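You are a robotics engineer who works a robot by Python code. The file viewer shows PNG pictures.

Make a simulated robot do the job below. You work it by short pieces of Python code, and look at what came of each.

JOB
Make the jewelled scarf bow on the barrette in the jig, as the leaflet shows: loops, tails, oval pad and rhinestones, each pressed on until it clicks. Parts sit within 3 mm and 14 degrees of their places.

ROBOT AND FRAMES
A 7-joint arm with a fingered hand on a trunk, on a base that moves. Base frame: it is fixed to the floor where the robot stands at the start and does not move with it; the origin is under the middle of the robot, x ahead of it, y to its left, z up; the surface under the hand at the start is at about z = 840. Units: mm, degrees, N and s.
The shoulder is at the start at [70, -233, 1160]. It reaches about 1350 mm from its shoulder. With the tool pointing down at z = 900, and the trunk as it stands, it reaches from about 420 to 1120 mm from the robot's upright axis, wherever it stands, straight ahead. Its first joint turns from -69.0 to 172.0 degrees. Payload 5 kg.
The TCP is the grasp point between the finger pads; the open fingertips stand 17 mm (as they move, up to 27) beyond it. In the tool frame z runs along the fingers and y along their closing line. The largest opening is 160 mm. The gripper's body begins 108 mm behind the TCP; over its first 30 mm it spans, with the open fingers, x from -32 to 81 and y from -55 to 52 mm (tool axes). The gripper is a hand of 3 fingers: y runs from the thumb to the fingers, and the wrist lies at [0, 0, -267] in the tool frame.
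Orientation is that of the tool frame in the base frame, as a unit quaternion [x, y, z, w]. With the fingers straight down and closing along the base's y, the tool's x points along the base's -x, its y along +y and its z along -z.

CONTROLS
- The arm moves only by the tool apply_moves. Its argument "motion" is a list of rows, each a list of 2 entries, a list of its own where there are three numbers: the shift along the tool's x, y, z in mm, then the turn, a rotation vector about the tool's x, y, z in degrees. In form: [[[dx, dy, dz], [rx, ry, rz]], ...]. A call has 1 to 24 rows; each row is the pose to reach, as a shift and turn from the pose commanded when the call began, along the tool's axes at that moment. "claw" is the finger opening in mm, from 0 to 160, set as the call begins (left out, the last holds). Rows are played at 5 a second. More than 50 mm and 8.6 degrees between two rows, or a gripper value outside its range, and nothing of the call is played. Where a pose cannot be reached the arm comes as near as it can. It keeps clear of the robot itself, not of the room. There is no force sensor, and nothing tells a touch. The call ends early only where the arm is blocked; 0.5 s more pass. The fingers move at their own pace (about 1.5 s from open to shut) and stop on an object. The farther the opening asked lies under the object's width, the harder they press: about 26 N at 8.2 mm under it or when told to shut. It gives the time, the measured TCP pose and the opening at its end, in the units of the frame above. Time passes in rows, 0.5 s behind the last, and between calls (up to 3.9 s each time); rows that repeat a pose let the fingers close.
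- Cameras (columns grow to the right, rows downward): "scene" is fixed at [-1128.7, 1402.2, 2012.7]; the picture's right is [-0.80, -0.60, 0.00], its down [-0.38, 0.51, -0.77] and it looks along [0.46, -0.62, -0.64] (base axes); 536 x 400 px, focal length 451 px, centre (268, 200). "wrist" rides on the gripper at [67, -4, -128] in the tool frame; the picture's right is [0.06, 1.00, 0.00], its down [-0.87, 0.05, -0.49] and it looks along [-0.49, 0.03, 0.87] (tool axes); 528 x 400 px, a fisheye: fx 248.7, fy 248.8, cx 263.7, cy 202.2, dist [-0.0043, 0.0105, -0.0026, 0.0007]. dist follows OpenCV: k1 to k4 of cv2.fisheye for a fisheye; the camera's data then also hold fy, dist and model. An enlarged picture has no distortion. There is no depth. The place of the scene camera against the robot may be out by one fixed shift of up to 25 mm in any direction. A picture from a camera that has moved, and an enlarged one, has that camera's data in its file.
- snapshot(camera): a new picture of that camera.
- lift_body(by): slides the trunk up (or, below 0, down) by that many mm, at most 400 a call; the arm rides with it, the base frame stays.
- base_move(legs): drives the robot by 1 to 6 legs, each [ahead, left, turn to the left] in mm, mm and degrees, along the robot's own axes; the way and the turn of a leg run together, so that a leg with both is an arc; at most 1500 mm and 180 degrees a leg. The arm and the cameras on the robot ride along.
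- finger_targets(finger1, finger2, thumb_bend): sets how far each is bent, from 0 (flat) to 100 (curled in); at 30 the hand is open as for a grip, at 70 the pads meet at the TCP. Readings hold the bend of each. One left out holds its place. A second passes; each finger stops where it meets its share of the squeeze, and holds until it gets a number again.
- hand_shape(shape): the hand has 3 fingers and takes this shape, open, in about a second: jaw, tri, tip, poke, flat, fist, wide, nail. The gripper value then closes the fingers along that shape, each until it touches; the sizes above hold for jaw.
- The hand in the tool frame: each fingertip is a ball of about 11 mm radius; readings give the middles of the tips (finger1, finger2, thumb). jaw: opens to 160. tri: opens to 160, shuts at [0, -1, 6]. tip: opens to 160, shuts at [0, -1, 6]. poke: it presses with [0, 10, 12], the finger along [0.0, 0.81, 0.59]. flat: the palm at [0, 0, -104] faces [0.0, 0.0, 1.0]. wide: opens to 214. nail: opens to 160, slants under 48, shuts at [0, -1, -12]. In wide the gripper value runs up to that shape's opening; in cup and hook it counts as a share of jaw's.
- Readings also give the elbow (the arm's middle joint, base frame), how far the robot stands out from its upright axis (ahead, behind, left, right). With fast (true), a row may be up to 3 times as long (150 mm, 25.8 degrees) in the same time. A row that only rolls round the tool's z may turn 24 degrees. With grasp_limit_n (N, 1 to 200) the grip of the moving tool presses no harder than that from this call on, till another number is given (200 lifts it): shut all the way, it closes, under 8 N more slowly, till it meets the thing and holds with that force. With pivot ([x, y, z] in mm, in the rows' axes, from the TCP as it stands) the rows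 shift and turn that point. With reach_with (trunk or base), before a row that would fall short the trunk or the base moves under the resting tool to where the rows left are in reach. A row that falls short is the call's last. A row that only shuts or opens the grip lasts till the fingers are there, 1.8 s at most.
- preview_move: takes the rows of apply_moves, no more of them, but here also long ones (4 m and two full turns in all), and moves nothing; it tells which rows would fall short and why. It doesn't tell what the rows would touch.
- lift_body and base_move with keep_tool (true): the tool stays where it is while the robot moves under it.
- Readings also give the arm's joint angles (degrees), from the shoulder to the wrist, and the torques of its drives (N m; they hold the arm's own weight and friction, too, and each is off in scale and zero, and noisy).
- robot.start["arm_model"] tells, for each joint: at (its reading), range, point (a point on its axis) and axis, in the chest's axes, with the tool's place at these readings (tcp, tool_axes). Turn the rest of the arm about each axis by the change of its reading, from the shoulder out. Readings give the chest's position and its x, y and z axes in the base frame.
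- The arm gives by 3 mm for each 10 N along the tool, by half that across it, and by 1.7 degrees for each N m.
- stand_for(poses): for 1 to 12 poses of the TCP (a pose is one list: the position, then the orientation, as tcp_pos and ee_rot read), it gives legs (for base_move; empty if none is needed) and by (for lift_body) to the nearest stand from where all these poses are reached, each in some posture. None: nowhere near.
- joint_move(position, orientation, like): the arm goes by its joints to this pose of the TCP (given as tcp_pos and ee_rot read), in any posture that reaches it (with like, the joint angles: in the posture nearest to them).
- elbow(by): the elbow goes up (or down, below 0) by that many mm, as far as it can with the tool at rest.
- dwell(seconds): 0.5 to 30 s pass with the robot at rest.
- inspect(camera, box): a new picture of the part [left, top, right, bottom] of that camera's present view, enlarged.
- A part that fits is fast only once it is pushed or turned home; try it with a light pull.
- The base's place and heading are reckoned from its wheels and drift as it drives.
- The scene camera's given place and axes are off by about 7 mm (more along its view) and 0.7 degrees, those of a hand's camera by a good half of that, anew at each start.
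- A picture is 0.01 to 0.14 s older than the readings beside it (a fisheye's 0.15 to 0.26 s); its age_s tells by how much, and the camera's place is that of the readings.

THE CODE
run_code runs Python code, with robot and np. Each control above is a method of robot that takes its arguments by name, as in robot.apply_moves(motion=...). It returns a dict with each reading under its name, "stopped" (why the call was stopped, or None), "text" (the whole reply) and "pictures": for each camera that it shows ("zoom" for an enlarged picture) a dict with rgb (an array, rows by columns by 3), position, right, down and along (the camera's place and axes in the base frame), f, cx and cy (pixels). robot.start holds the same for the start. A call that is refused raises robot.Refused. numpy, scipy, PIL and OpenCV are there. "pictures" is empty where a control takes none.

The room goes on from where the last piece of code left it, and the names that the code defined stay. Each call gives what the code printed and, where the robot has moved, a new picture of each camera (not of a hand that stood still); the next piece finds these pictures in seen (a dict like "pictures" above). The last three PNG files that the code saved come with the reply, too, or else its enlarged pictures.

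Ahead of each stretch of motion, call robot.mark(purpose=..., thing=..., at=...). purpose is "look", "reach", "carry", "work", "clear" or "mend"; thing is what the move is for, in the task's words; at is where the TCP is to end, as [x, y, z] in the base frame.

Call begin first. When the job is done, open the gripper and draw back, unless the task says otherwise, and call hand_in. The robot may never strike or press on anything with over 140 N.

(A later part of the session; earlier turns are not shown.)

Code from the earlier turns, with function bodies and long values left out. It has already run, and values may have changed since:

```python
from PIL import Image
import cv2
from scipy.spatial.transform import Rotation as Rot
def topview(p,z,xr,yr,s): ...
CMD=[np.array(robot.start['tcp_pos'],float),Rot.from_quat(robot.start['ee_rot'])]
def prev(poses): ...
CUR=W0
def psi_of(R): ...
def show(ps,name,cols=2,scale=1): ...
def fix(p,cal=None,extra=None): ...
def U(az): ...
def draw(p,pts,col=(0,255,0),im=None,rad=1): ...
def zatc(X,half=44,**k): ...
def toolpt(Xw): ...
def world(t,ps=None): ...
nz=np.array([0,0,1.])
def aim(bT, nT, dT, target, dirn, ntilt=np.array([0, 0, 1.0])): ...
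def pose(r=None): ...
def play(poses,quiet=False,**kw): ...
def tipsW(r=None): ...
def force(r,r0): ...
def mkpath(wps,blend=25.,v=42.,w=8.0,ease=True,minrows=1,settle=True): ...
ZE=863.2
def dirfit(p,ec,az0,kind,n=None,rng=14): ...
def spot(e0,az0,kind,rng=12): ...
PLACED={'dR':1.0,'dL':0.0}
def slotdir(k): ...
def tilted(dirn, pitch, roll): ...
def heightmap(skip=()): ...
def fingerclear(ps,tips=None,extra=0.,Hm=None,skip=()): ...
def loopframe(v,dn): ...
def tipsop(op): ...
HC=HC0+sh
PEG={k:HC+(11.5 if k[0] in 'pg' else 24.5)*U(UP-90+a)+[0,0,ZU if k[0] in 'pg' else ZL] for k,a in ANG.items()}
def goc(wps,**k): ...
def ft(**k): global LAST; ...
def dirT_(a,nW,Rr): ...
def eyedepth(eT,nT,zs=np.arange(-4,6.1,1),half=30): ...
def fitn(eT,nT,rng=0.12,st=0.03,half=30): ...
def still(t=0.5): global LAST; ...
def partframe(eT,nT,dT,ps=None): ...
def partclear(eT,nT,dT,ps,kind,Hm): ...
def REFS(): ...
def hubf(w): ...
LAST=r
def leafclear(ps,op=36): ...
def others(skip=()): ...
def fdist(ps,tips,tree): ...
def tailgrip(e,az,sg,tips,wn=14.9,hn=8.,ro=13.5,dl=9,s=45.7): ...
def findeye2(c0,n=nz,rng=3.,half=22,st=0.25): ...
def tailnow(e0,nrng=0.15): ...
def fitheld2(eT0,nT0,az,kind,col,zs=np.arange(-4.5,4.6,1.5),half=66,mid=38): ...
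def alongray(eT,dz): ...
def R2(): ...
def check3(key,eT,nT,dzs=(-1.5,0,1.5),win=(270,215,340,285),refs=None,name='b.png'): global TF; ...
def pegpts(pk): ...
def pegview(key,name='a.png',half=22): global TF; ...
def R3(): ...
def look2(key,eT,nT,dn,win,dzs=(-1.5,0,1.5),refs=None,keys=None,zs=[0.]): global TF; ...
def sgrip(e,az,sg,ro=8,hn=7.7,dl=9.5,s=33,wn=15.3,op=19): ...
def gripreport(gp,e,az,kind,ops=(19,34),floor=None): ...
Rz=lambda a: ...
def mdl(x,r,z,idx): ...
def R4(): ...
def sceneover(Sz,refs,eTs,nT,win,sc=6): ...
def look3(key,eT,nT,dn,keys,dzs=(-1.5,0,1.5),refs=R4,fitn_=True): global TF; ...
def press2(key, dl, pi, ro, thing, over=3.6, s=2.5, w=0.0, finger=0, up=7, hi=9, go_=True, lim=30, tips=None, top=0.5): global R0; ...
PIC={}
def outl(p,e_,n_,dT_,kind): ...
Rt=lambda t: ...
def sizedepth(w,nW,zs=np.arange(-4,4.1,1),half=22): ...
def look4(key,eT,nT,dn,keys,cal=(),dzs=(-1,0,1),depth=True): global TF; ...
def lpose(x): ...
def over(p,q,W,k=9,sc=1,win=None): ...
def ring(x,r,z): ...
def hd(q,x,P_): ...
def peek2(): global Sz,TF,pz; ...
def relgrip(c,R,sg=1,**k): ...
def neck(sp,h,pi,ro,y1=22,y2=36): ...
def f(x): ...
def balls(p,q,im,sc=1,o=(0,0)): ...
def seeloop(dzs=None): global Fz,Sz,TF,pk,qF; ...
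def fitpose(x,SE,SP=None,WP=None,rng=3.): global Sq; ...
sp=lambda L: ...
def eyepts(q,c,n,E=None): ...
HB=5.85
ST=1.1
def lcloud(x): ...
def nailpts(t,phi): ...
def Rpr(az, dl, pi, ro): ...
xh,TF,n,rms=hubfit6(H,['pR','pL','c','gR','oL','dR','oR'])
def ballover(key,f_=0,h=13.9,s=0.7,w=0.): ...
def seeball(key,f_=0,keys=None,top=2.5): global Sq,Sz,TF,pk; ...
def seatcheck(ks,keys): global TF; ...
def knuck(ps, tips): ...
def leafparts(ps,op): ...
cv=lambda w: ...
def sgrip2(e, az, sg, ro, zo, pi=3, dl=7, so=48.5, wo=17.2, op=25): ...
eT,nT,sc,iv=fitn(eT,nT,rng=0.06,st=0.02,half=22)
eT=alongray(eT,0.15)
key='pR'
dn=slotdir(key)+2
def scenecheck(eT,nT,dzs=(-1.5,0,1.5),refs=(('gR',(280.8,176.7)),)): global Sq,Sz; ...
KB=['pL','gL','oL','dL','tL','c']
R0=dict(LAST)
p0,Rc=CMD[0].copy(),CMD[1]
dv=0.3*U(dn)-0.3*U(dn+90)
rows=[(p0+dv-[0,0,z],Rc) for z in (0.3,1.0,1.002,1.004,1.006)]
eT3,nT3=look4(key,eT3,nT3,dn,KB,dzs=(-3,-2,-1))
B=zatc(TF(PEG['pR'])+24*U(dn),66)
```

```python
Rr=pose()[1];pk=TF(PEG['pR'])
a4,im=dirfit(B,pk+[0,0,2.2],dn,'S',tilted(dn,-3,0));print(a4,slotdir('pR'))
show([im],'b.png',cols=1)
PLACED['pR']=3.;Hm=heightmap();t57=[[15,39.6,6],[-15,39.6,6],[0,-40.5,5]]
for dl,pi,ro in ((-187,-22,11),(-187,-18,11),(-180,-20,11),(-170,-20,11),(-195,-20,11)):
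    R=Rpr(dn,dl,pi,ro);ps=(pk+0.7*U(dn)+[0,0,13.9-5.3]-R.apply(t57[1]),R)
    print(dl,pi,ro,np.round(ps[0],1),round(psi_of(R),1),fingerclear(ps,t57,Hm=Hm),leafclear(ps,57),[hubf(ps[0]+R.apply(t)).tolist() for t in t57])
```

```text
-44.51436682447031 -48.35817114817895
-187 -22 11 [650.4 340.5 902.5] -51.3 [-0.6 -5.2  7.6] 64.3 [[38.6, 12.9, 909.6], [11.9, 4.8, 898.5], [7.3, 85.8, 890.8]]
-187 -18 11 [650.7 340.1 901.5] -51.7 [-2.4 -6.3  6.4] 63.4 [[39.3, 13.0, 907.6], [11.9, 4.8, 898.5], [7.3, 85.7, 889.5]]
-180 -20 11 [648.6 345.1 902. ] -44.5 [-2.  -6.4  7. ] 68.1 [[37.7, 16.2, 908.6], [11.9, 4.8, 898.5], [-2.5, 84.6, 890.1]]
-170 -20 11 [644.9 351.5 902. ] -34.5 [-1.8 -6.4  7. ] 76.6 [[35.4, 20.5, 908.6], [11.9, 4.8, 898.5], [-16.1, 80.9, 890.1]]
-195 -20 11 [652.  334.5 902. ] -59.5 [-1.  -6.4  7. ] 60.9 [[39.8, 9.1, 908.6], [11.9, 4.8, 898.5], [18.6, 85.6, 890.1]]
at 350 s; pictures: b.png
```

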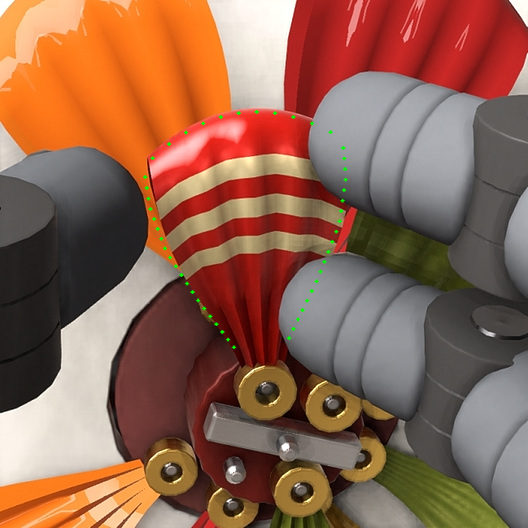

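```python
PLACED['pR']=4.5;Hm=heightmap();res=[]
for dl in range(-200,-130,10):
  for pi in (-20,-24,-28):
    for ro in (3,7,11):
        R=Rpr(dn,dl,pi,ro);ps=(pk+0.7*U(dn)+[0,0,13.9-3]-R.apply(t57[1]),R);c=fingerclear(ps,t57,Hm=Hm)
        res.append((dl,pi,ro,round(psi_of(R)),c.tolist()))
for r in res:
    if min(r[4][0],r[4][2])>2.5:print(r)
```

```text
(-200, -24, 3, -66, [3.0, -2.9, 21.8])
(-200, -24, 7, -65, [3.3, -2.5, 16.2])
(-200, -24, 11, -64, [3.4, -2.9, 10.6])
(-200, -28, 3, -66, [4.9, -3.4, 22.8])
(-200, -28, 7, -65, [5.1, -2.9, 17.3])
(-200, -28, 11, -64, [5.2, -2.7, 11.9])
(-190, -24, 7, -55, [2.8, -2.5, 16.2])
(-190, -24, 11, -54, [2.9, -2.9, 10.6])
(-190, -28, 3, -56, [4.3, -3.4, 22.8])
(-190, -28, 7, -55, [4.4, -2.9, 17.3])
(-190, -28, 11, -54, [4.7, -4.4, 11.9])
(-180, -28, 3, -46, [3.9, -3.4, 22.8])
(-180, -28, 7, -45, [3.8, -2.9, 17.3])
(-180, -28, 11, -44, [3.9, -4.4, 11.9])
(-170, -28, 3, -36, [3.9, -3.4, 22.8])
(-170, -28, 7, -35, [3.7, -3.3, 17.3])
(-170, -28, 11, -34, [4.0, -4.4, 11.9])
(-160, -28, 3, -26, [3.7, -3.4, 22.8])
(-160, -28, 7, -25, [4.2, -2.9, 17.3])
(-160, -28, 11, -24, [4.3, -4.4, 11.9])
(-150, -24, 3, -16, [3.0, -3.4, 8.7])
(-150, -24, 7, -15, [3.0, -3.1, 3.7])
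(-150, -28, 3, -16, [4.7, -3.4, 9.6])
(-150, -28, 7, -15, [4.8, -2.9, 4.8])
(-140, -24, 3, -6, [5.2, -3.4, 3.3])
(-140, -28, 3, -6, [6.9, -3.4, 4.4])
at 350 s; pictures: none, as the robot has not moved
```

```python
R=Rpr(dn,-195,-26,10);hov=(pk+0.7*U(dn)+[0,0,19]-R.apply(t57[1]),R)
p_,R_=pose();yv=R_.apply([0,1,0]);yv[2]=0;yv/=np.linalg.norm(yv)
w1=[(p_+2.5*yv+[0,0,1.5],R_),(p_+3.5*yv+[0,0,17],R_)]
print(fingerclear(w1[0],Hm=heightmap(skip=('pR',))),fingerclear(w1[1],t57,Hm=Hm))
e_=p_-CMD[0];dR=R_.inv()*CMD[1];cv=lambda w:[(a-e_,b*dR) for a,b in w]
rows1=mkpath(cv(w1),v=6,blend=2,settle=False)
sv=list(CMD);CMD[0],CMD[1]=rows1[-1]
rows2=mkpath(cv([(hov[0]+[0,0,9],hov[1]),hov]),v=12,w=5,blend=8);CMD[0],CMD[1]=sv
print([fingerclear((a+e_,b),t57,Hm=Hm).min() for a,b in rows2],len(rows1),len(rows2));print(prev(rows1+rows2)['text'][:200])
```

```text
[ 7.5 -1.5  7.3] [23.6 13.5 24. ]
[np.float64(13.5), np.float64(14.9), np.float64(16.1), np.float64(12.6), np.float64(7.7), np.float64(5.3), np.float64(5.2)] 5 7
every row is in reach
fingertips at the last pose, as now bent (base frame): [[643.0, 313.0, 918.0], [631.0, 338.0, 905.0], [678.0, 347.0, 906.0]]
at 350 s; pictures: scene, wrist
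```

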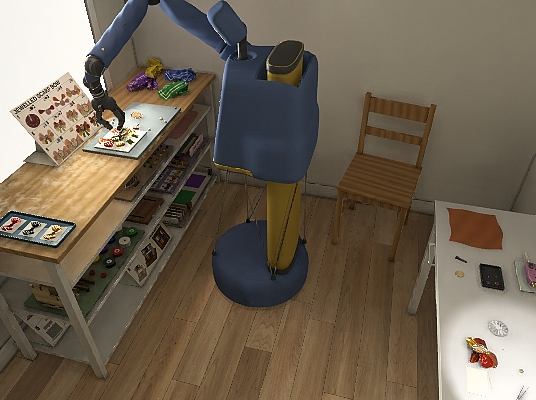

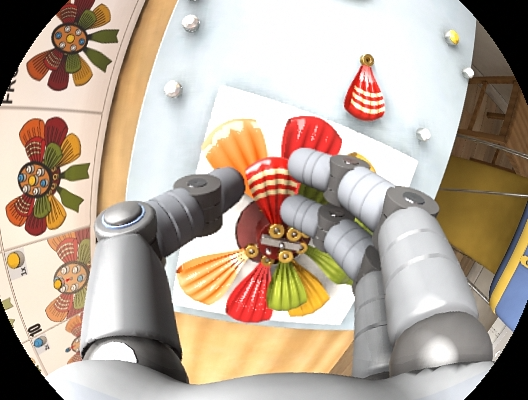

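```python
w1=[(p_+2.2*yv+[0,0,2.5],R_),(p_+3.5*yv+[0,0,17],R_)]
rows1=mkpath(cv(w1),v=6,blend=2,settle=False)
play(rows1,quiet=True)
robot.mark(purpose='work',thing='small plaid loop',at=[float(v) for v in hov[0]-[0,0,8]])
rows2=mkpath(cv([(hov[0]+[0,0,9],hov[1]),hov]),v=12,w=5,blend=8)
play(rows2+[(rows2[-1][0]-[0,0,0.002*i],rows2[-1][1]) for i in (1,2)],claw=57,grasp_limit_n=30)
show([zatc(HC+[0,0,885],70)],'b.png',cols=1)
seeball('pR',1,['pL','gL','oL','dL','c'])
```

```text
t 352.9 tcp [651.5 337.  913.8] psi -58.7 err [-1.4  2.9 -0.9] rot err [-0.01  0.16 -0.18] w 56.3 stop None
  tips [[15.7, 38.7, 6.9], [-15.2, 39.0, 5.9], [-0.1, -41.8, 4.8]] bend [56.0, 56.0, 56.0]
  q [126.4, -14.5, -135.2, 85.2, -72.9, 45.8, -18.0] tq [46.07, 11.13, 8.22, -10.82, -1.14, 0.0, 0.09]
hub [-0.59 -1.59  0.58  0.09  0.45 -0.26] 0.57 ball [-0.23  0.35 20.08]
at 353 s; pictures: scene, wrist, b.png, a.png
```

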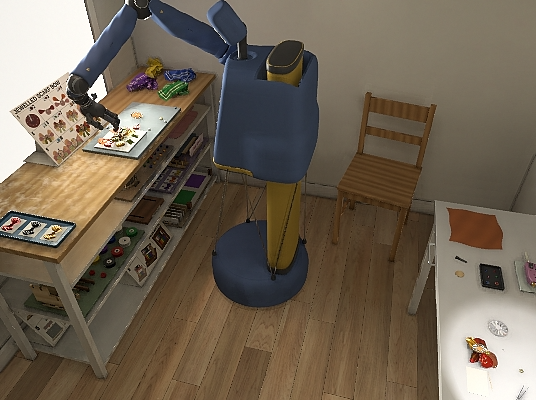

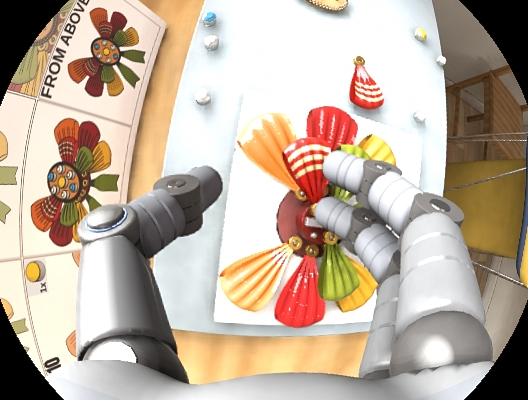

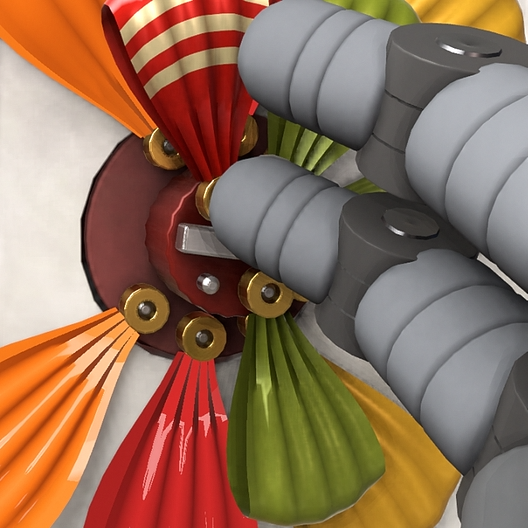

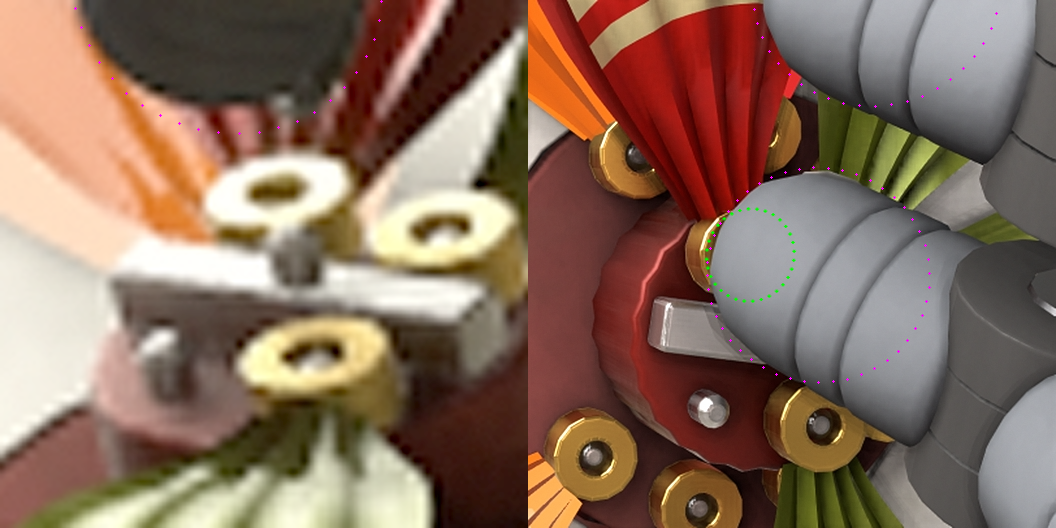

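```python
seeball('pR',1,['pL','gL','oL','dL','oR']);print(ballover('pR',1))
```

```text
hub [-0.82 -1.53 -0.27  0.35 -0.01  0.31] 0.53 ball [2.000e-02 4.100e-01 2.088e+01]
[ 0.17202621 -0.77918682 -6.98458498]
at 353 s; pictures: a.png
```

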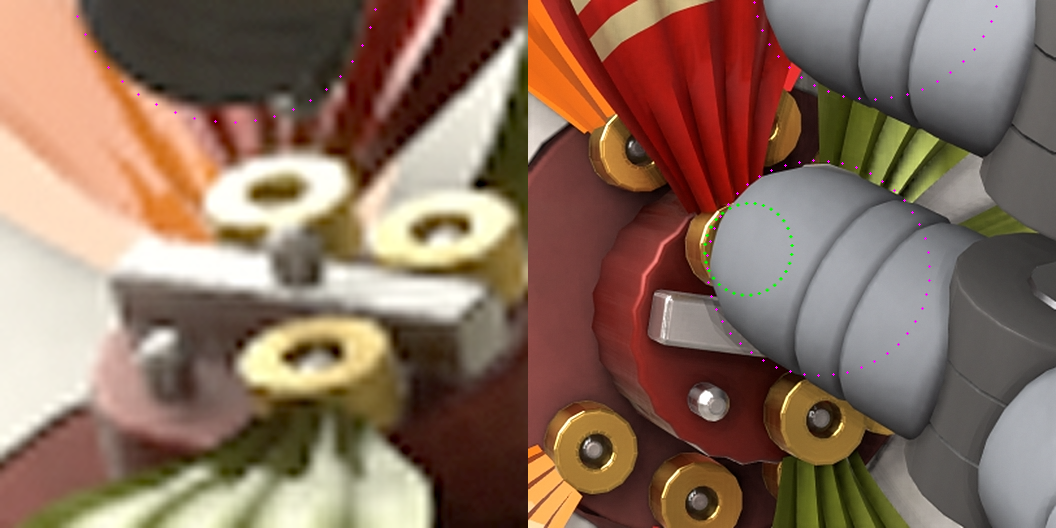

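```python
R0=dict(LAST);p0,Rc=CMD[0].copy(),CMD[1];dv=0.45*U(dn)-0.4*U(dn+90)
rows=[(p0+dv-[0,0,z],Rc) for z in (3,6,7.5,8.7,9.7,9.702,9.704)]
play(rows);print('force',force(LAST,R0))
seeball('pR',1,['pL','gL','oL','dL','oR'],top=1)
```

```text
t 354.5 tcp [652.3 336.8 907.8] psi -58.7 err [-0.6  3.3  2.8] rot err [-0.49  0.02 -0.2 ] w 56.6 stop None
  tips [[15.7, 38.7, 6.9], [-15.2, 39.0, 5.9], [-0.1, -41.8, 4.8]] bend [56.0, 56.0, 56.0]
  q [125.6, -14.5, -135.4, 84.9, -72.7, 45.7, -18.1] tq [40.88, 9.69, 5.97, -8.92, -0.95, -0.18, 0.35]
force [0.1 2.8 7.6]
hub [-0.65 -0.78  1.38  0.56  0.32  0.2 ] 0.62 ball [ 0.14  0.39 13.02]
at 355 s; pictures: scene, wrist, a.png
```

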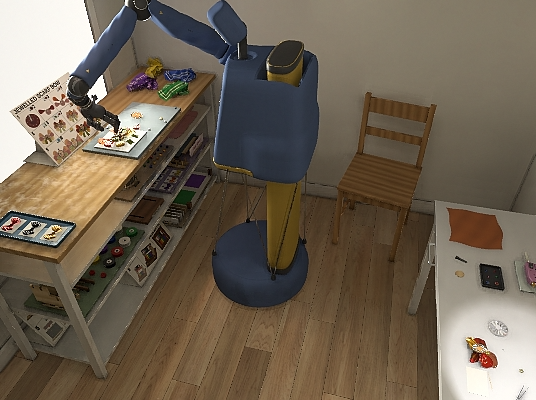

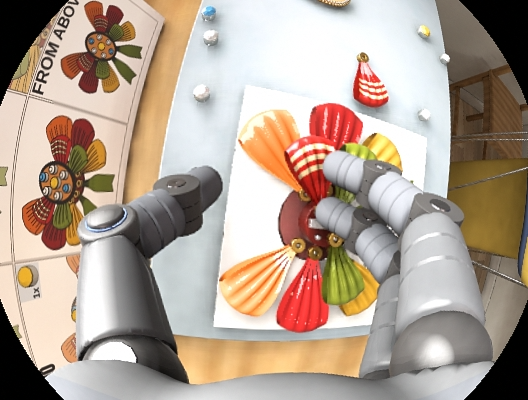

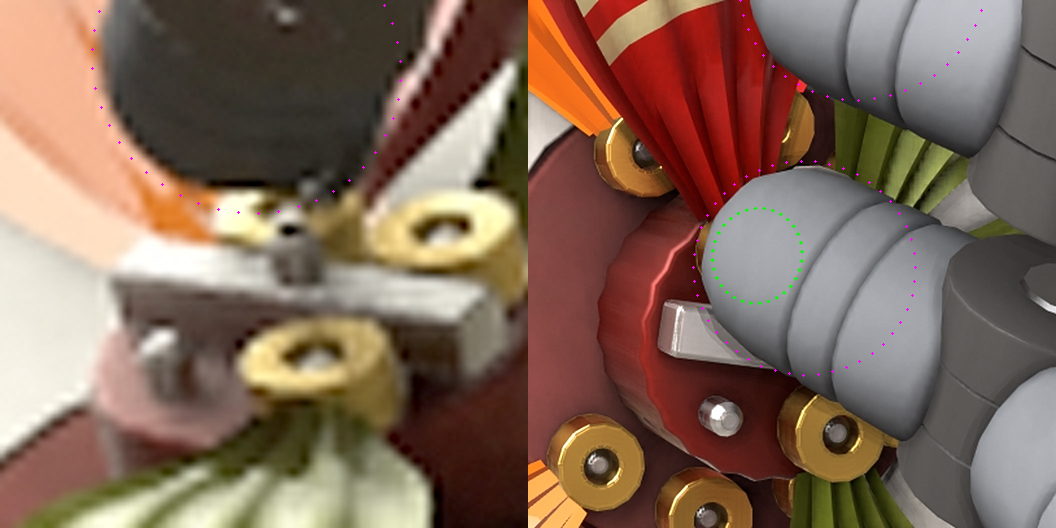

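```python
p0,Rc=CMD[0].copy(),CMD[1]
play([(p0-[0,0,z],Rc) for z in (1.0,1.002,1.004)]);print('force',force(LAST,R0))
seeball('pR',1,['pL','gL','oL','dL'],top=1);Image.open('a.png').save('c.png')
robot.mark(purpose='clear',thing='small plaid loop',at=[float(v) for v in pose()[0]+[0,0,40]])
p_,R_=pose();p0,Rc=CMD[0].copy(),CMD[1]
Rn=Rot.align_vectors([tilted(dn,12,-4)],[Rc.apply([0,0,-1])])[0]*Rc
rows=mkpath([(p0+[0,0,14],Rc),(p0+[0,0,42]+22*U(dn)-8*U(dn+90),Rn)],v=18,w=6,blend=8)
play(rows+[(rows[-1][0]-[0,0,0.002*i],rows[-1][1]) for i in (1,2)])
show([zatc(HC+[0,0,885],70)],'b.png',cols=1)
```

```text
t 355.3 tcp [652.2 336.8 907.7] psi -58.6 err [-0.7  3.3  3.7] rot err [-0.56 -0.17 -0.4 ] w 56.4 stop None
  tips [[15.7, 38.7, 6.9], [-15.2, 39.0, 5.9], [-0.1, -41.8, 4.8]] bend [56.0, 56.0, 56.0]
  q [125.5, -14.5, -135.4, 84.8, -72.8, 45.9, -18.3] tq [41.14, 10.35, 5.61, -9.22, -0.64, -0.15, 0.35]
force [-0.3  2.1  7.7]
hub [-1.03 -0.7   1.08  0.05  0.86 -0.68] 0.31 ball [ 0.15  0.34 13.17]
t 357.0 tcp [663.1 313.8 944.3] psi -60.2 err [ 0.8  1.8 -1.7] rot err [ 0.18 -0.18 -0.13] w 56.0 stop None
  tips [[15.7, 38.7, 6.9], [-15.6, 38.9, 8.0], [-0.1, -41.8, 4.8]] bend [56.0, 56.0, 56.0]
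  q [129.4, 0.6, -127.8, 98.5, -63.0, 33.4, -9.4] tq [46.28, 6.38, 11.22, -11.35, -0.65, 0.04, 0.01]
at 357 s; pictures: scene, wrist, a.png, c.png, b.png
```

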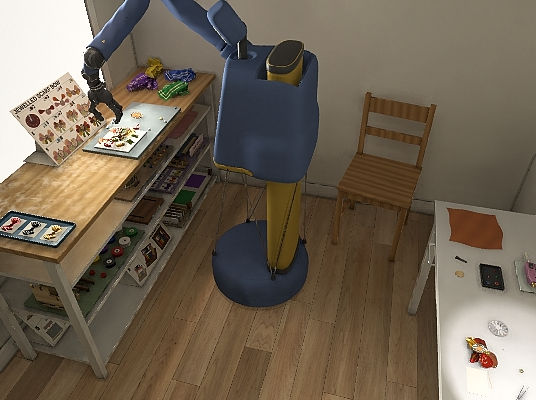

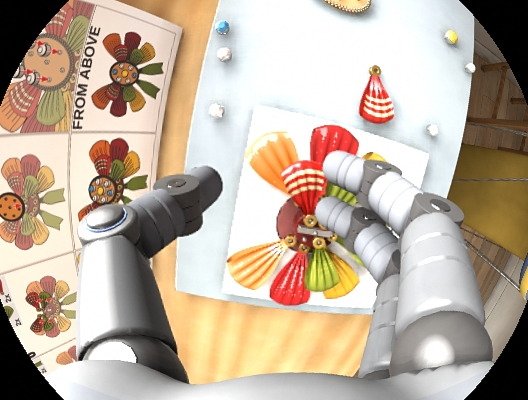

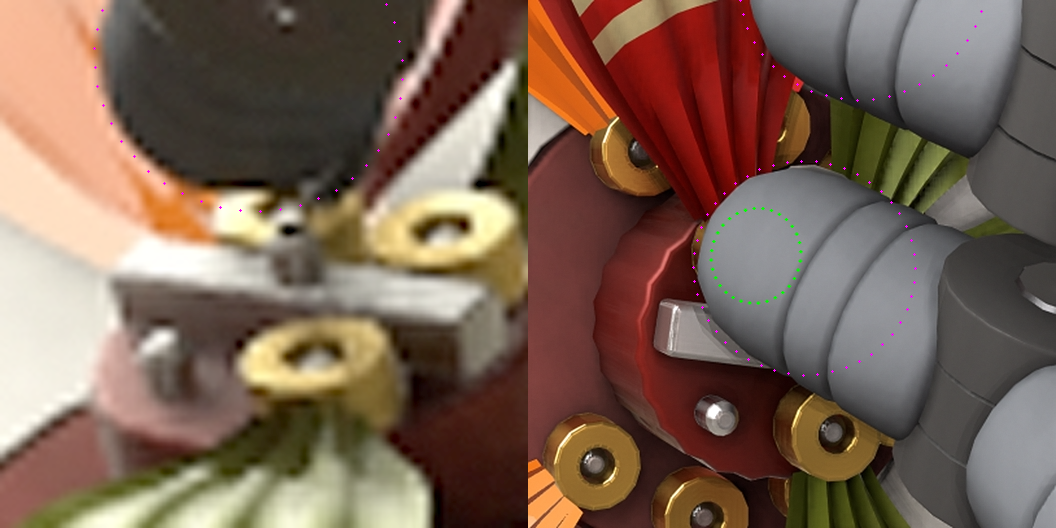

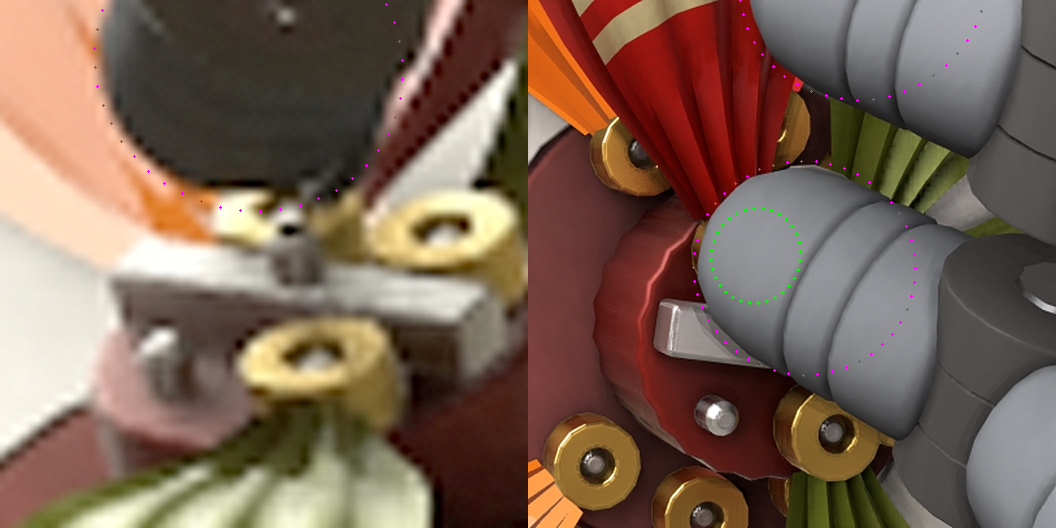

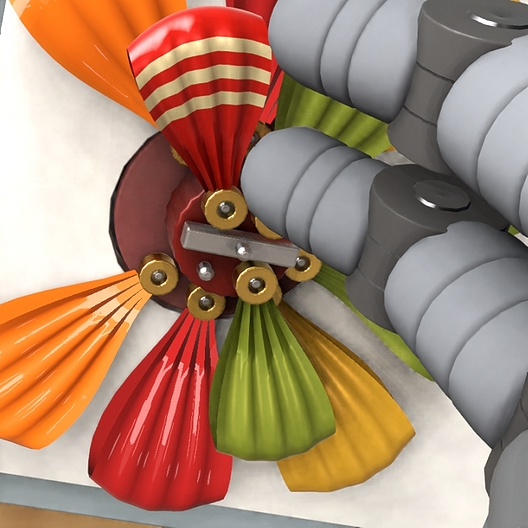

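```python
seatcheck(['pR','gL','oL'],['pL','gL','oL','dL','c','pR','tL'])
B=zatc(TF(PEG['pR'])+24*U(dn),60);a4,im=dirfit(B,TF(PEG['pR'])+[0,0,ST],dn,'S');print(a4,slotdir('pR'))
e,az,Fz,im2=spot(np.array([628,178.7,ZE]),124,'S')
show([im,im2],'b.png')
```

```text
hub [ 0.64 -1.1   0.68  0.59 -0.23 -0.45] 0.24
pR top over the peg tip [0.03 0.05 1.16] [ 0. -0.  1.] view 24 18.3
gL top over the peg tip [0.01 0.03 1.  ] [ 0.03 -0.05  1.  ] view 30 17.7
oL top over the peg tip [0.02 0.02 0.86] [ 0.04 -0.01  1.  ] view 27 18.8
-44.51436682447031 -48.646196721726795
eyelet [631.2 179.2 863.2] 9.1 dir 119.0
at 357 s; pictures: a.png, b.png
```

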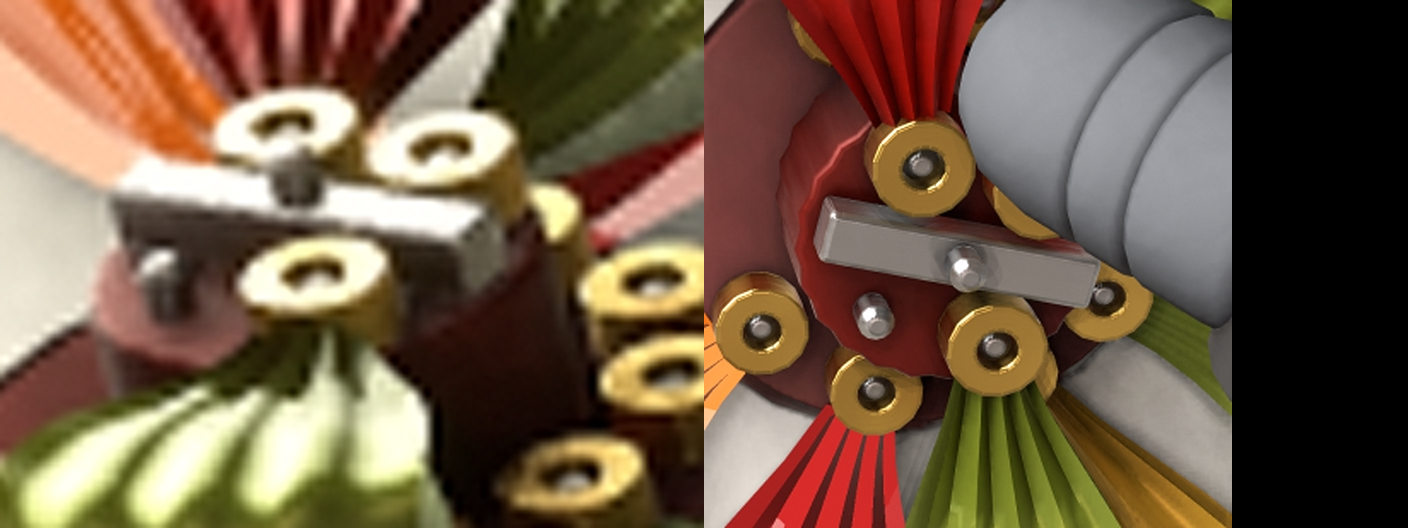

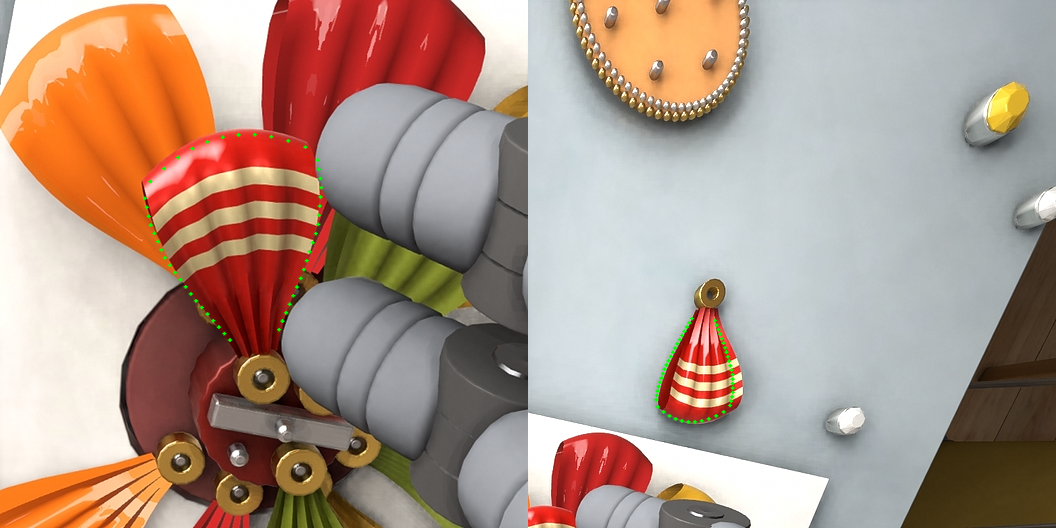

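```python
e=np.array([629.8,179.,ZE]);az=122.
gp=sgrip2(e,az,1,9,22.6,op=32,wo=20.7);print(gp[0],psi_of(gp[1]));gripreport(gp,e,az,'S',ops=(32,17))
hp=(gp[0]+[0,0,16],gp[1]);Hm=heightmap()
p_,R_=pose();wps=[(gp[0]+[4,12,54],gp[1]),hp]
e_=p_-CMD[0];rows=mkpath([(a-e_,b) for a,b in wps],v=30,blend=30)
print([fingerclear((a+e_,b),tipsop(45),Hm=Hm).min() for a,b in rows])
robot.mark(purpose='reach',thing='second small plaid loop',at=[float(v) for v in gp[0]])
goc(wps,v=30,blend=30,claw=32,lim=4);still()
e,az,Fz,im2=spot(e,az,'S',rng=6)
show([im2,balls(Fz,fix(Fz),Fz['rgb'].copy())],'b.png')
```

```text
[617.51812806 214.62970911 880.64645324] -51.30260603637961
op 32
    ([18.8, 17.2, 20.5], 'ball', 1.8, 'nail', np.float64(7.5), 'floor', np.float64(7.8))
    ([48.5, 20.7, 22.6], 'ball', 2.4, 'nail', np.float64(6.7), 'floor', np.float64(9.9))
    ([40.5, -35.2, 14.4], 'ball', 6.9, 'nail', np.float64(25.7), 'floor', np.float64(-0.2))
op 17
    ([19.7, 9.8, 19.4], 'ball', -0.7, 'nail', np.float64(0.5), 'floor', np.float64(6.7))
    ([49.4, 13.3, 21.5], 'ball', -1.0, 'nail', np.float64(0.8), 'floor', np.float64(8.8))
    ([39.6, -27.8, 15.5], 'ball', -0.2, 'nail', np.float64(18.2), 'floor', np.float64(0.9))
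[np.float64(29.8), np.float64(31.2), np.float64(34.4), np.float64(17.8), np.float64(11.6), np.float64(5.1), np.float64(4.9)]
t 358.8 tcp [617.6 213.6 896.7] psi -51.8 err [ 0.8  1.8 -0.4] rot err [ 0.07 -0.09  0.27] w 32.6 stop None
  tips [[15.4, 27.1, 5.5], [-15.2, 25.9, 5.7], [0.3, -28.0, 4.9]] bend [62.0, 62.0, 62.0]
  q [125.8, 18.2, -127.0, 111.9, -53.9, 32.0, -16.9] tq [44.9, 0.74, 13.33, -8.77, -0.31, 0.47, -0.14]
eyelet [629.55 179.   863.2 ] 11.8 dir 122.6
at 359 s; pictures: scene, wrist, b.png
```

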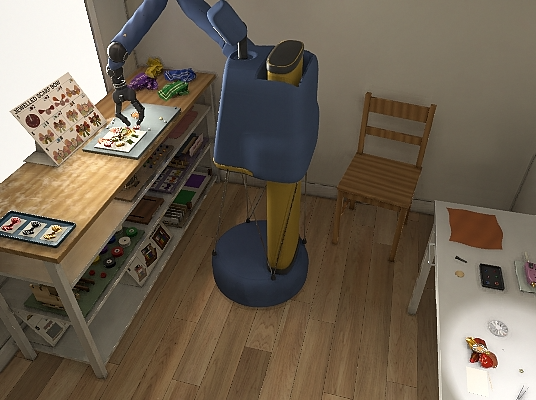

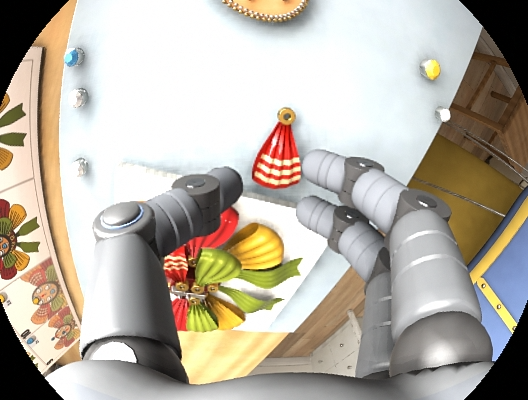

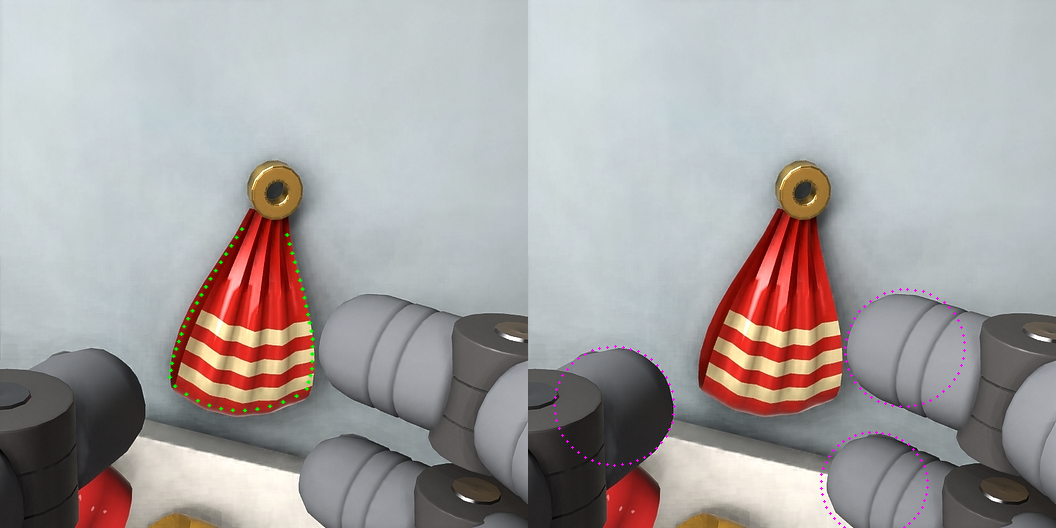

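```python
PIC['atP1']=dict(CUR)
for k,X_ in dict(y=(578,70),w2=(537,79),bF=(760,227),w3=(741,251),w4=(718,296)).items():PIC[k+'_P1']=zatc(np.r_[X_,865],22)
c0,s_,_=findeye2(e,nz,rng=1.5);print(c0,s_);e=c0;az=122.3
gp=sgrip2(e,az,1,8,22.7,op=32,wo=20.7);gripreport(gp,e,az,'S',ops=(32,17))
print(fingerclear(gp,Hm=Hm), gp[0]-pose()[0])
R0=dict(LAST)
goc([gp],v=7,w=5);play([(CMD[0]-[0,0,0.002],CMD[1])],quiet=True)
print('force',force(LAST,R0),[loopframe(t-e+[0,0,6],az) for t in tipsW()])
A=zatc(e+25*U(az),70)
show([A,balls(A,fix(A),A['rgb'].copy())],'a.png')
```

```text
[629.2375 178.9375 863.2   ] 19.242958
op 32
    ([18.8, 17.2, 20.6], 'ball', 2.0, 'nail', np.float64(7.3), 'floor', np.float64(7.9))
    ([48.5, 20.7, 22.7], 'ball', 2.4, 'nail', np.float64(6.5), 'floor', np.float64(10.0))
    ([40.5, -35.3, 15.4], 'ball', 7.2, 'nail', np.float64(25.9), 'floor', np.float64(1.0))
op 17
    ([19.7, 9.8, 19.7], 'ball', -0.4, 'nail', np.float64(0.2), 'floor', np.float64(6.9))
    ([49.4, 13.3, 21.7], 'ball', -0.8, 'nail', np.float64(1.0), 'floor', np.float64(9.0))
    ([39.5, -27.9, 16.4], 'ball', 0.2, 'nail', np.float64(18.5), 'floor', np.float64(2.0))
[-1.6  0.1 -8.9] [ -0.55850115  -0.21289921 -15.88094623]
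t 360.4 tcp [616.9 213.8 881.6] psi -51.2 err [0.7 2.2 0.4] rot err [0.01 0.   0.33] w 32.3 stop None
  tips [[15.4, 27.1, 5.5], [-15.2, 25.9, 5.7], [0.3, -28.0, 4.9]] bend [62.0, 62.0, 62.0]
  q [124.8, 18.0, -127.3, 112.5, -53.5, 29.7, -16.9] tq [45.69, 0.87, 13.16, -7.63, -0.31, 0.31, 0.13]
force [1.4 0.4 2.7] [array([18.92, 17.68, 23.01]), array([49.38, 20.31, 24.69]), array([ 41.1 , -34.64,  17.1 ])]
at 361 s; pictures: scene, wrist, a.png
```

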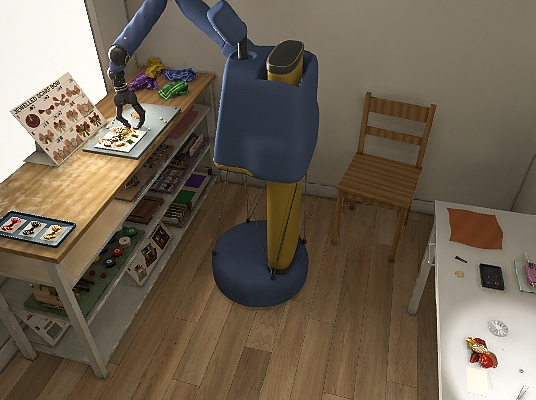

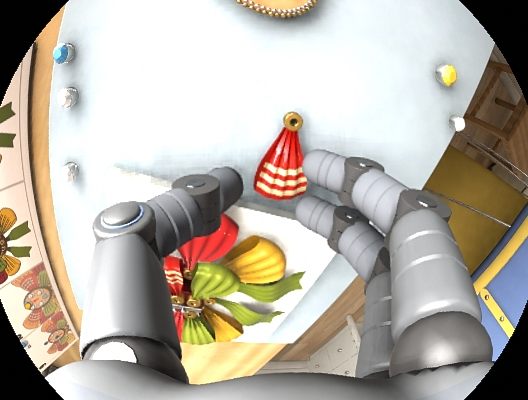

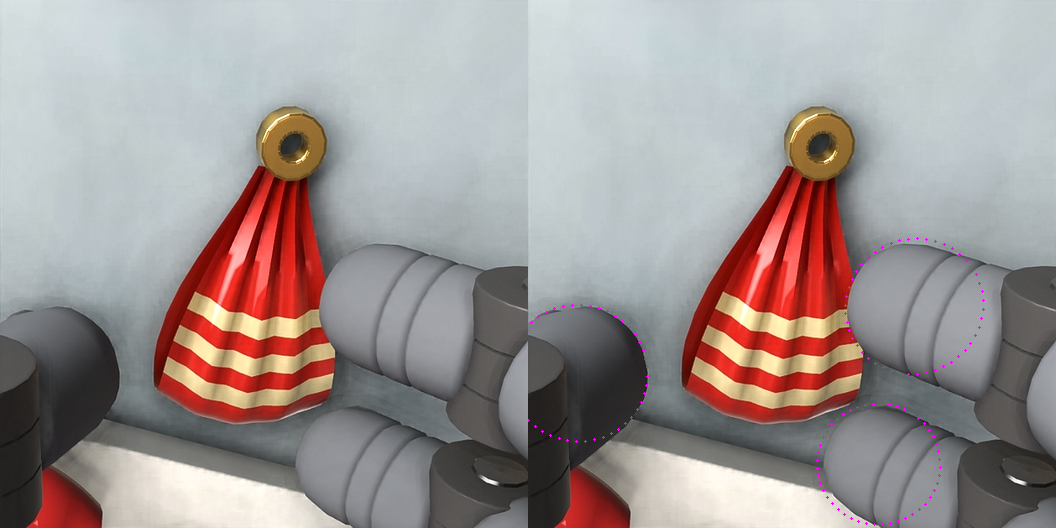

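```python
def relshift(pa,pb,X_,z,h=10,s=6):
    qa,qb=fix(pa),fix(pb);xr=(X_[0]-h,X_[0]+h);yr=(X_[1]-h,X_[1]+h);m=5
    A_=topview(qa,z,xr,yr,s).astype(np.float32);B_=topview(qb,z,(xr[0]-m,xr[1]+m),(yr[0]-m,yr[1]+m),s).astype(np.float32)
    r=cv2.matchTemplate(B_,A_,cv2.TM_CCOEFF_NORMED);i,j=np.unravel_index(np.argmax(r),r.shape)
    return np.array([m-i/s,m-j/s]),r.max(),A_.astype(np.uint8)
A_=[];b_=[];ims=[]
for k,X_ in dict(y=(578,70),bF=(760,227),w3=(741,251),w4=(718,296)).items():
    pb=zatc(np.r_[X_,865],22);d,sc,im=relshift(PIC[k+'_P1'],pb,X_,865);v=np.r_[X_,865]-fix(pb)['position'];print(k,d,round(sc,2),v[:2]/-v[2]);ims.append(im)
    A_+=[[1,0,v[0]/-v[2]],[0,1,v[1]/-v[2]]];b_+=list(d)
c2,_,pb=findeye2(e,nz,rng=2.5);v=e-fix(pb)['position'];print('eye',c2-e);A_+=[[1,0,v[0]/-v[2]],[0,1,v[1]/-v[2]]]*2;b_+=list((c2-e)[:2])*2
x=np.linalg.lstsq(np.array(A_),np.array(b_),rcond=None)[0];print('pose now minus truth (relative to the hover reading)',x,np.round(np.array(A_)@x-b_,2))
print(pose()[0]-x,gp[0]);show(ims,'a.png',cols=4)
```

```text
y [-1.66666667 -1.5       ] 0.97 [-0.75131213 -0.76156846]
bF [ 0.33333333 -0.16666667] 0.89 [0.5848135  0.39102343]
w3 [0.16666667 0.16666667] 0.91 [0.44532786 0.56721582]
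w4 [-0.16666667  0.        ] 0.88 [0.27647682 0.89757655]
eye [-1.    -0.375  0.   ]
pose now minus truth (relative to the hover reading) [-0.51857828 -0.60849119  1.1977889 ] [ 0.25 -0.02 -0.15  0.03 -0.15 -0.1  -0.02  0.47  0.04 -0.19  0.04 -0.19]
[616.33860324 215.39336824 881.78189342] [616.75565016 214.4779046  881.25381229]
at 361 s; pictures: a.png
```

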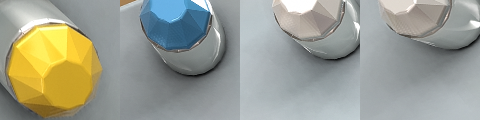

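```python
th=CMD[0]+CMD[1].apply([0,-28,5]);Q=Rot.from_rotvec(-np.radians(1.0)*U(az))
print(Q.apply(55*U(az+90)))
p1=th+Q.apply(CMD[0]-th);R1=Q*CMD[1]
play([(p1,R1),(p1-[0,0,0.002],R1)],quiet=True)
r=play([(CMD[0]-[0,0,0.001],R1)],claw=0,grasp_limit_n=4);still(0.6)
print('force',force(LAST,R0),pose()[0],LAST['gripper_width'],LAST['fingertips'],LAST['bend'])
print([loopframe(t-e+[0,0,6],az) for t in tipsW()])
B=zatc(e+25*U(az),70)
show([A,B],'a.png')
```

```text
[-46.48232027 -29.38490307  -0.95988235]
t 363.1 tcp [616.1 214.9 880.8] psi -50.6 err [0.  3.4 0.1] rot err [-0.22 -0.07 -0.21] w 18.0 stop None
  tips [[14.8, 17.6, 7.1], [-15.0, 21.2, 5.9], [0.6, -21.1, 5.4]] bend [66.0, 65.0, 65.0]
  q [125.3, 18.0, -127.6, 113.1, -52.7, 29.0, -16.8] tq [41.94, -0.01, 13.0, -7.58, -0.11, -0.26, 0.08]
force [-0.8 -0.7  4.5] [615.2833806  214.04468696 881.38497863] 16.1 [[15.2, 17.5, 7.1], [-15.1, 19.7, 5.9], [0.6, -21.1, 5.4]] [66.0, 65.0, 66.0]
[array([20.12,  9.28, 18.32]), array([49.77, 15.07, 21.75]), array([ 39.58, -27.09,  16.2 ])]
at 364 s; pictures: scene, wrist, a.png
```

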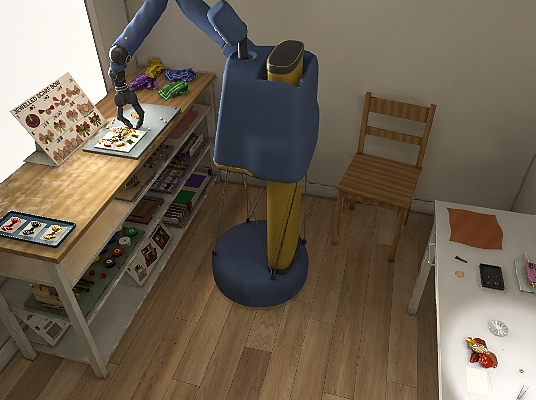

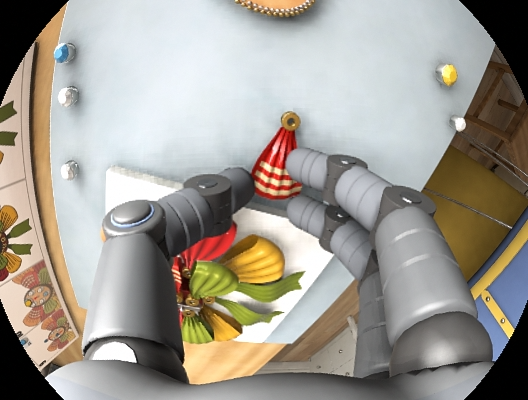

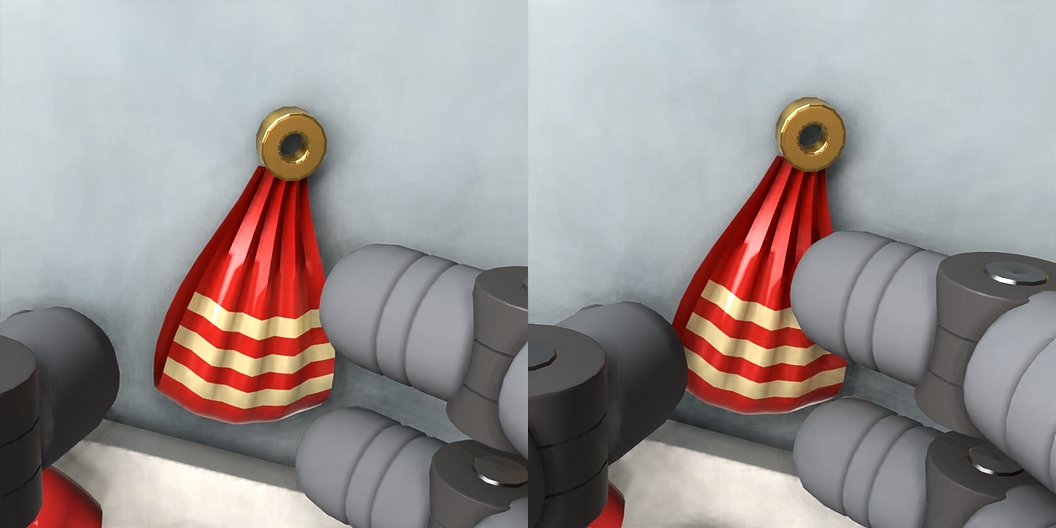

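```python
robot.mark(purpose='carry',thing='second small plaid loop',at=[float(v) for v in TF(PEG['pL'])+[0,35,25]])
eA,sA,_=findeye2(e,nz,rng=4);eTA=toolpt(eA);print('before',eA,sA,eTA)
p0,Rc=CMD[0].copy(),CMD[1]
rows=[(p0+[0,0,z],Rc) for z in (0.5,1,1.5,2.0,2.7,4,7,11,14,15,15.002,15.004)]
play(rows);print('force',force(LAST,R0),LAST['gripper_width'])
B=zatc(world(eTA)+25*U(az),70)
show([B,draw(B,[world(eTA)],rad=3)],'a.png')
```

```text
before [629.8625 178.8125 863.2   ] 19.306519 [37.56856276  9.11439745 17.03179438]
t 366.2 tcp [614.5 213.2 895.9] psi -50.6 err [-1.6  1.7  0.2] rot err [-0.12 -0.12 -0.21] w 15.8 stop None
  tips [[15.2, 17.5, 7.1], [-15.1, 19.7, 5.9], [0.6, -21.1, 5.4]] bend [67.0, 65.0, 66.0]
  q [126.3, 18.4, -127.0, 113.2, -53.3, 30.0, -16.9] tq [43.55, 0.86, 12.68, -7.65, -0.15, 0.26, 0.06]
force [ 0.3 -0.2  2.2] 15.8
at 366 s; pictures: scene, wrist, a.png
```

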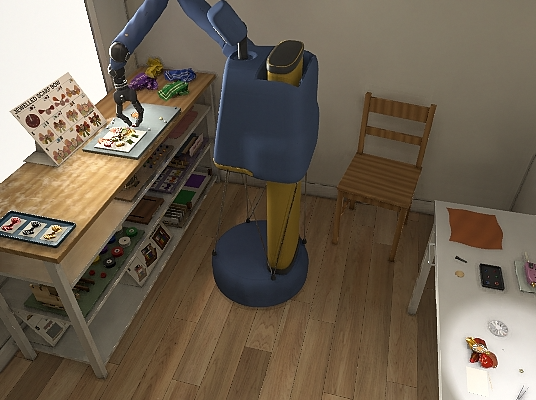

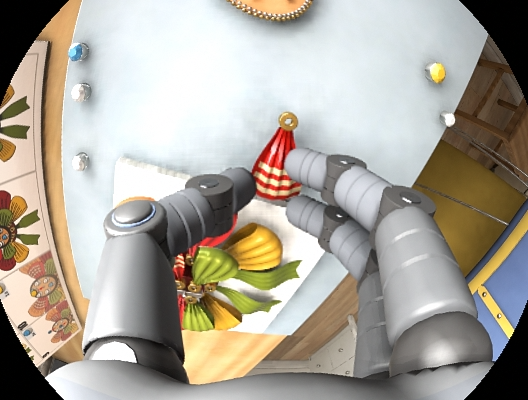

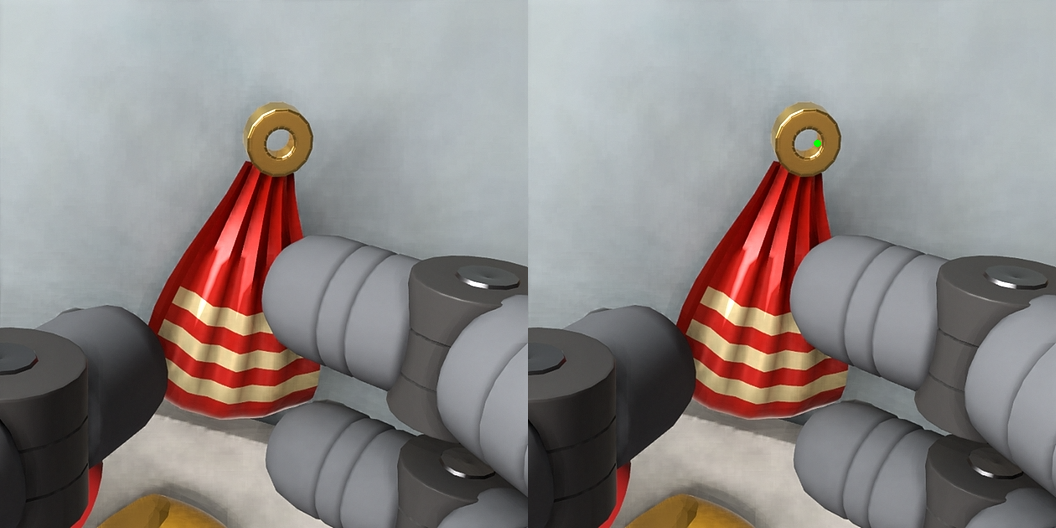

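```python
Rr=pose()[1];nT0=Rr.inv().apply(nz)
c1,s1,_=findeye2(world(eTA),nz,rng=3);eT=toolpt(c1)
eT,nT,sc,iv=fitn(eT,nT0,rng=0.21,st=0.035,half=22)
eT,iv=eyedepth(eT,nT,np.arange(-6,4.6,1.5),half=22)
eT,nT,sc,iv=fitn(eT,nT,rng=0.06,st=0.02,half=22)
w,_=sizedepth(world(eT),Rr.apply(nT));print('eT',eT,'by size',toolpt(w),'nT',nT,'nW',loopframe(Rr.apply(nT),az),sc)
Fz=zatc(world(eT)+24*U(az),66)
a3,im=dirfit(Fz,world(eT),az,'S',Rr.apply(nT));print(a3)
dT=dirT_(a3,Rr.apply(nT),Rr)
show([iv,outl(Fz,eT,nT,dT,'S')],'a.png')
b0,Rl=partframe(eT,nT,dT);print([np.round(Rl.inv().apply(t-b0),1).tolist() for t in tipsW()])
Hm=heightmap();key='pL'
for yo in (0,-3):
  dn=slotdir(key)+yo
  for pi,ro in ((0,0),(3,0),(5,0),(7,0),(3,3),(5,3)):
    tp=aim(eT-HB*nT,nT,dT,TF(PEG[key])-[0,0,3.5],dn,tilted(dn,pi,ro))
    print(yo,pi,ro,np.round(tp[0],1),round(psi_of(tp[1]),1),fingerclear(tp,Hm=Hm),fingerclear(tp,Hm=Hm,extra=4),partclear(eT,nT,dT,tp,'S',Hm))
```

```text
[(np.float64(11.0), np.float64(16.6)), (np.float64(12.5), np.float64(17.88)), (np.float64(14.0), np.float64(18.95)), (np.float64(15.4), np.float64(19.36)), (np.float64(16.9), np.float64(19.57)), (np.float64(18.4), np.float64(19.59)), (np.float64(19.8), np.float64(19.26)), (np.float64(21.3), np.float64(18.55))]
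eT [37.15145778  7.8139359  18.36954901] by size [37.34008487  7.71240838 17.31043203] nT [-0.03079735  0.08378895 -0.9960075 ] nW [-0.03 -0.04  1.  ] 19.644005
121.925
[[20.2, 11.5, 18.7], [49.9, 17.6, 21.0], [39.9, -24.8, 17.6]]
0 0 0 [608.  383.7 909.8] -81.0 [ 0.  11.   7.1] [-2.9  8.9  6.8] 6.0
0 3 0 [608.1 382.4 911.8] -81.0 [ 1.8 12.5  9.6] [-1.3  9.   9.5] 8.3
0 5 0 [608.1 381.4 913. ] -81.0 [ 2.5 10.6 11.3] [-0.5  8.5 11.2] 9.8
0 7 0 [608.1 380.4 914.2] -80.9 [ 3.1 12.  13.2] [ 0.3  8.3 12.8] 11.3
0 3 3 [609.4 382.4 911.5] -81.2 [ 3.3 15.2  8.1] [ 0.  10.7  7.6] 7.6
0 5 3 [609.5 381.5 912.7] -81.3 [ 4.  15.5  9.7] [ 0.8 10.2  9.3] 9.1
-3 0 0 [610.  383.5 909.8] -84.0 [ 1.6 11.3  7.7] [-1.7 11.2  7.2] 5.9
-3 3 0 [609.9 382.1 911.8] -84.0 [ 2.7 14.2 10.2] [-0.3 14.   9.7] 8.2
-3 5 0 [609.9 381.2 913. ] -84.0 [ 3.4 15.5 11.9] [-0.1 12.5 11.5] 9.7
-3 7 0 [609.9 380.2 914.2] -83.9 [ 3.9 16.1 13.5] [ 0.7 13.8 13.2] 11.3
-3 3 3 [611.3 382.1 911.5] -84.2 [ 4.2 15.3  8.5] [ 0.7 15.6  7.8] 7.6
-3 5 3 [611.4 381.1 912.7] -84.3 [ 5.  17.5 10.2] [ 1.4 14.2  9.6] 9.0
at 366 s; pictures: a.png
```

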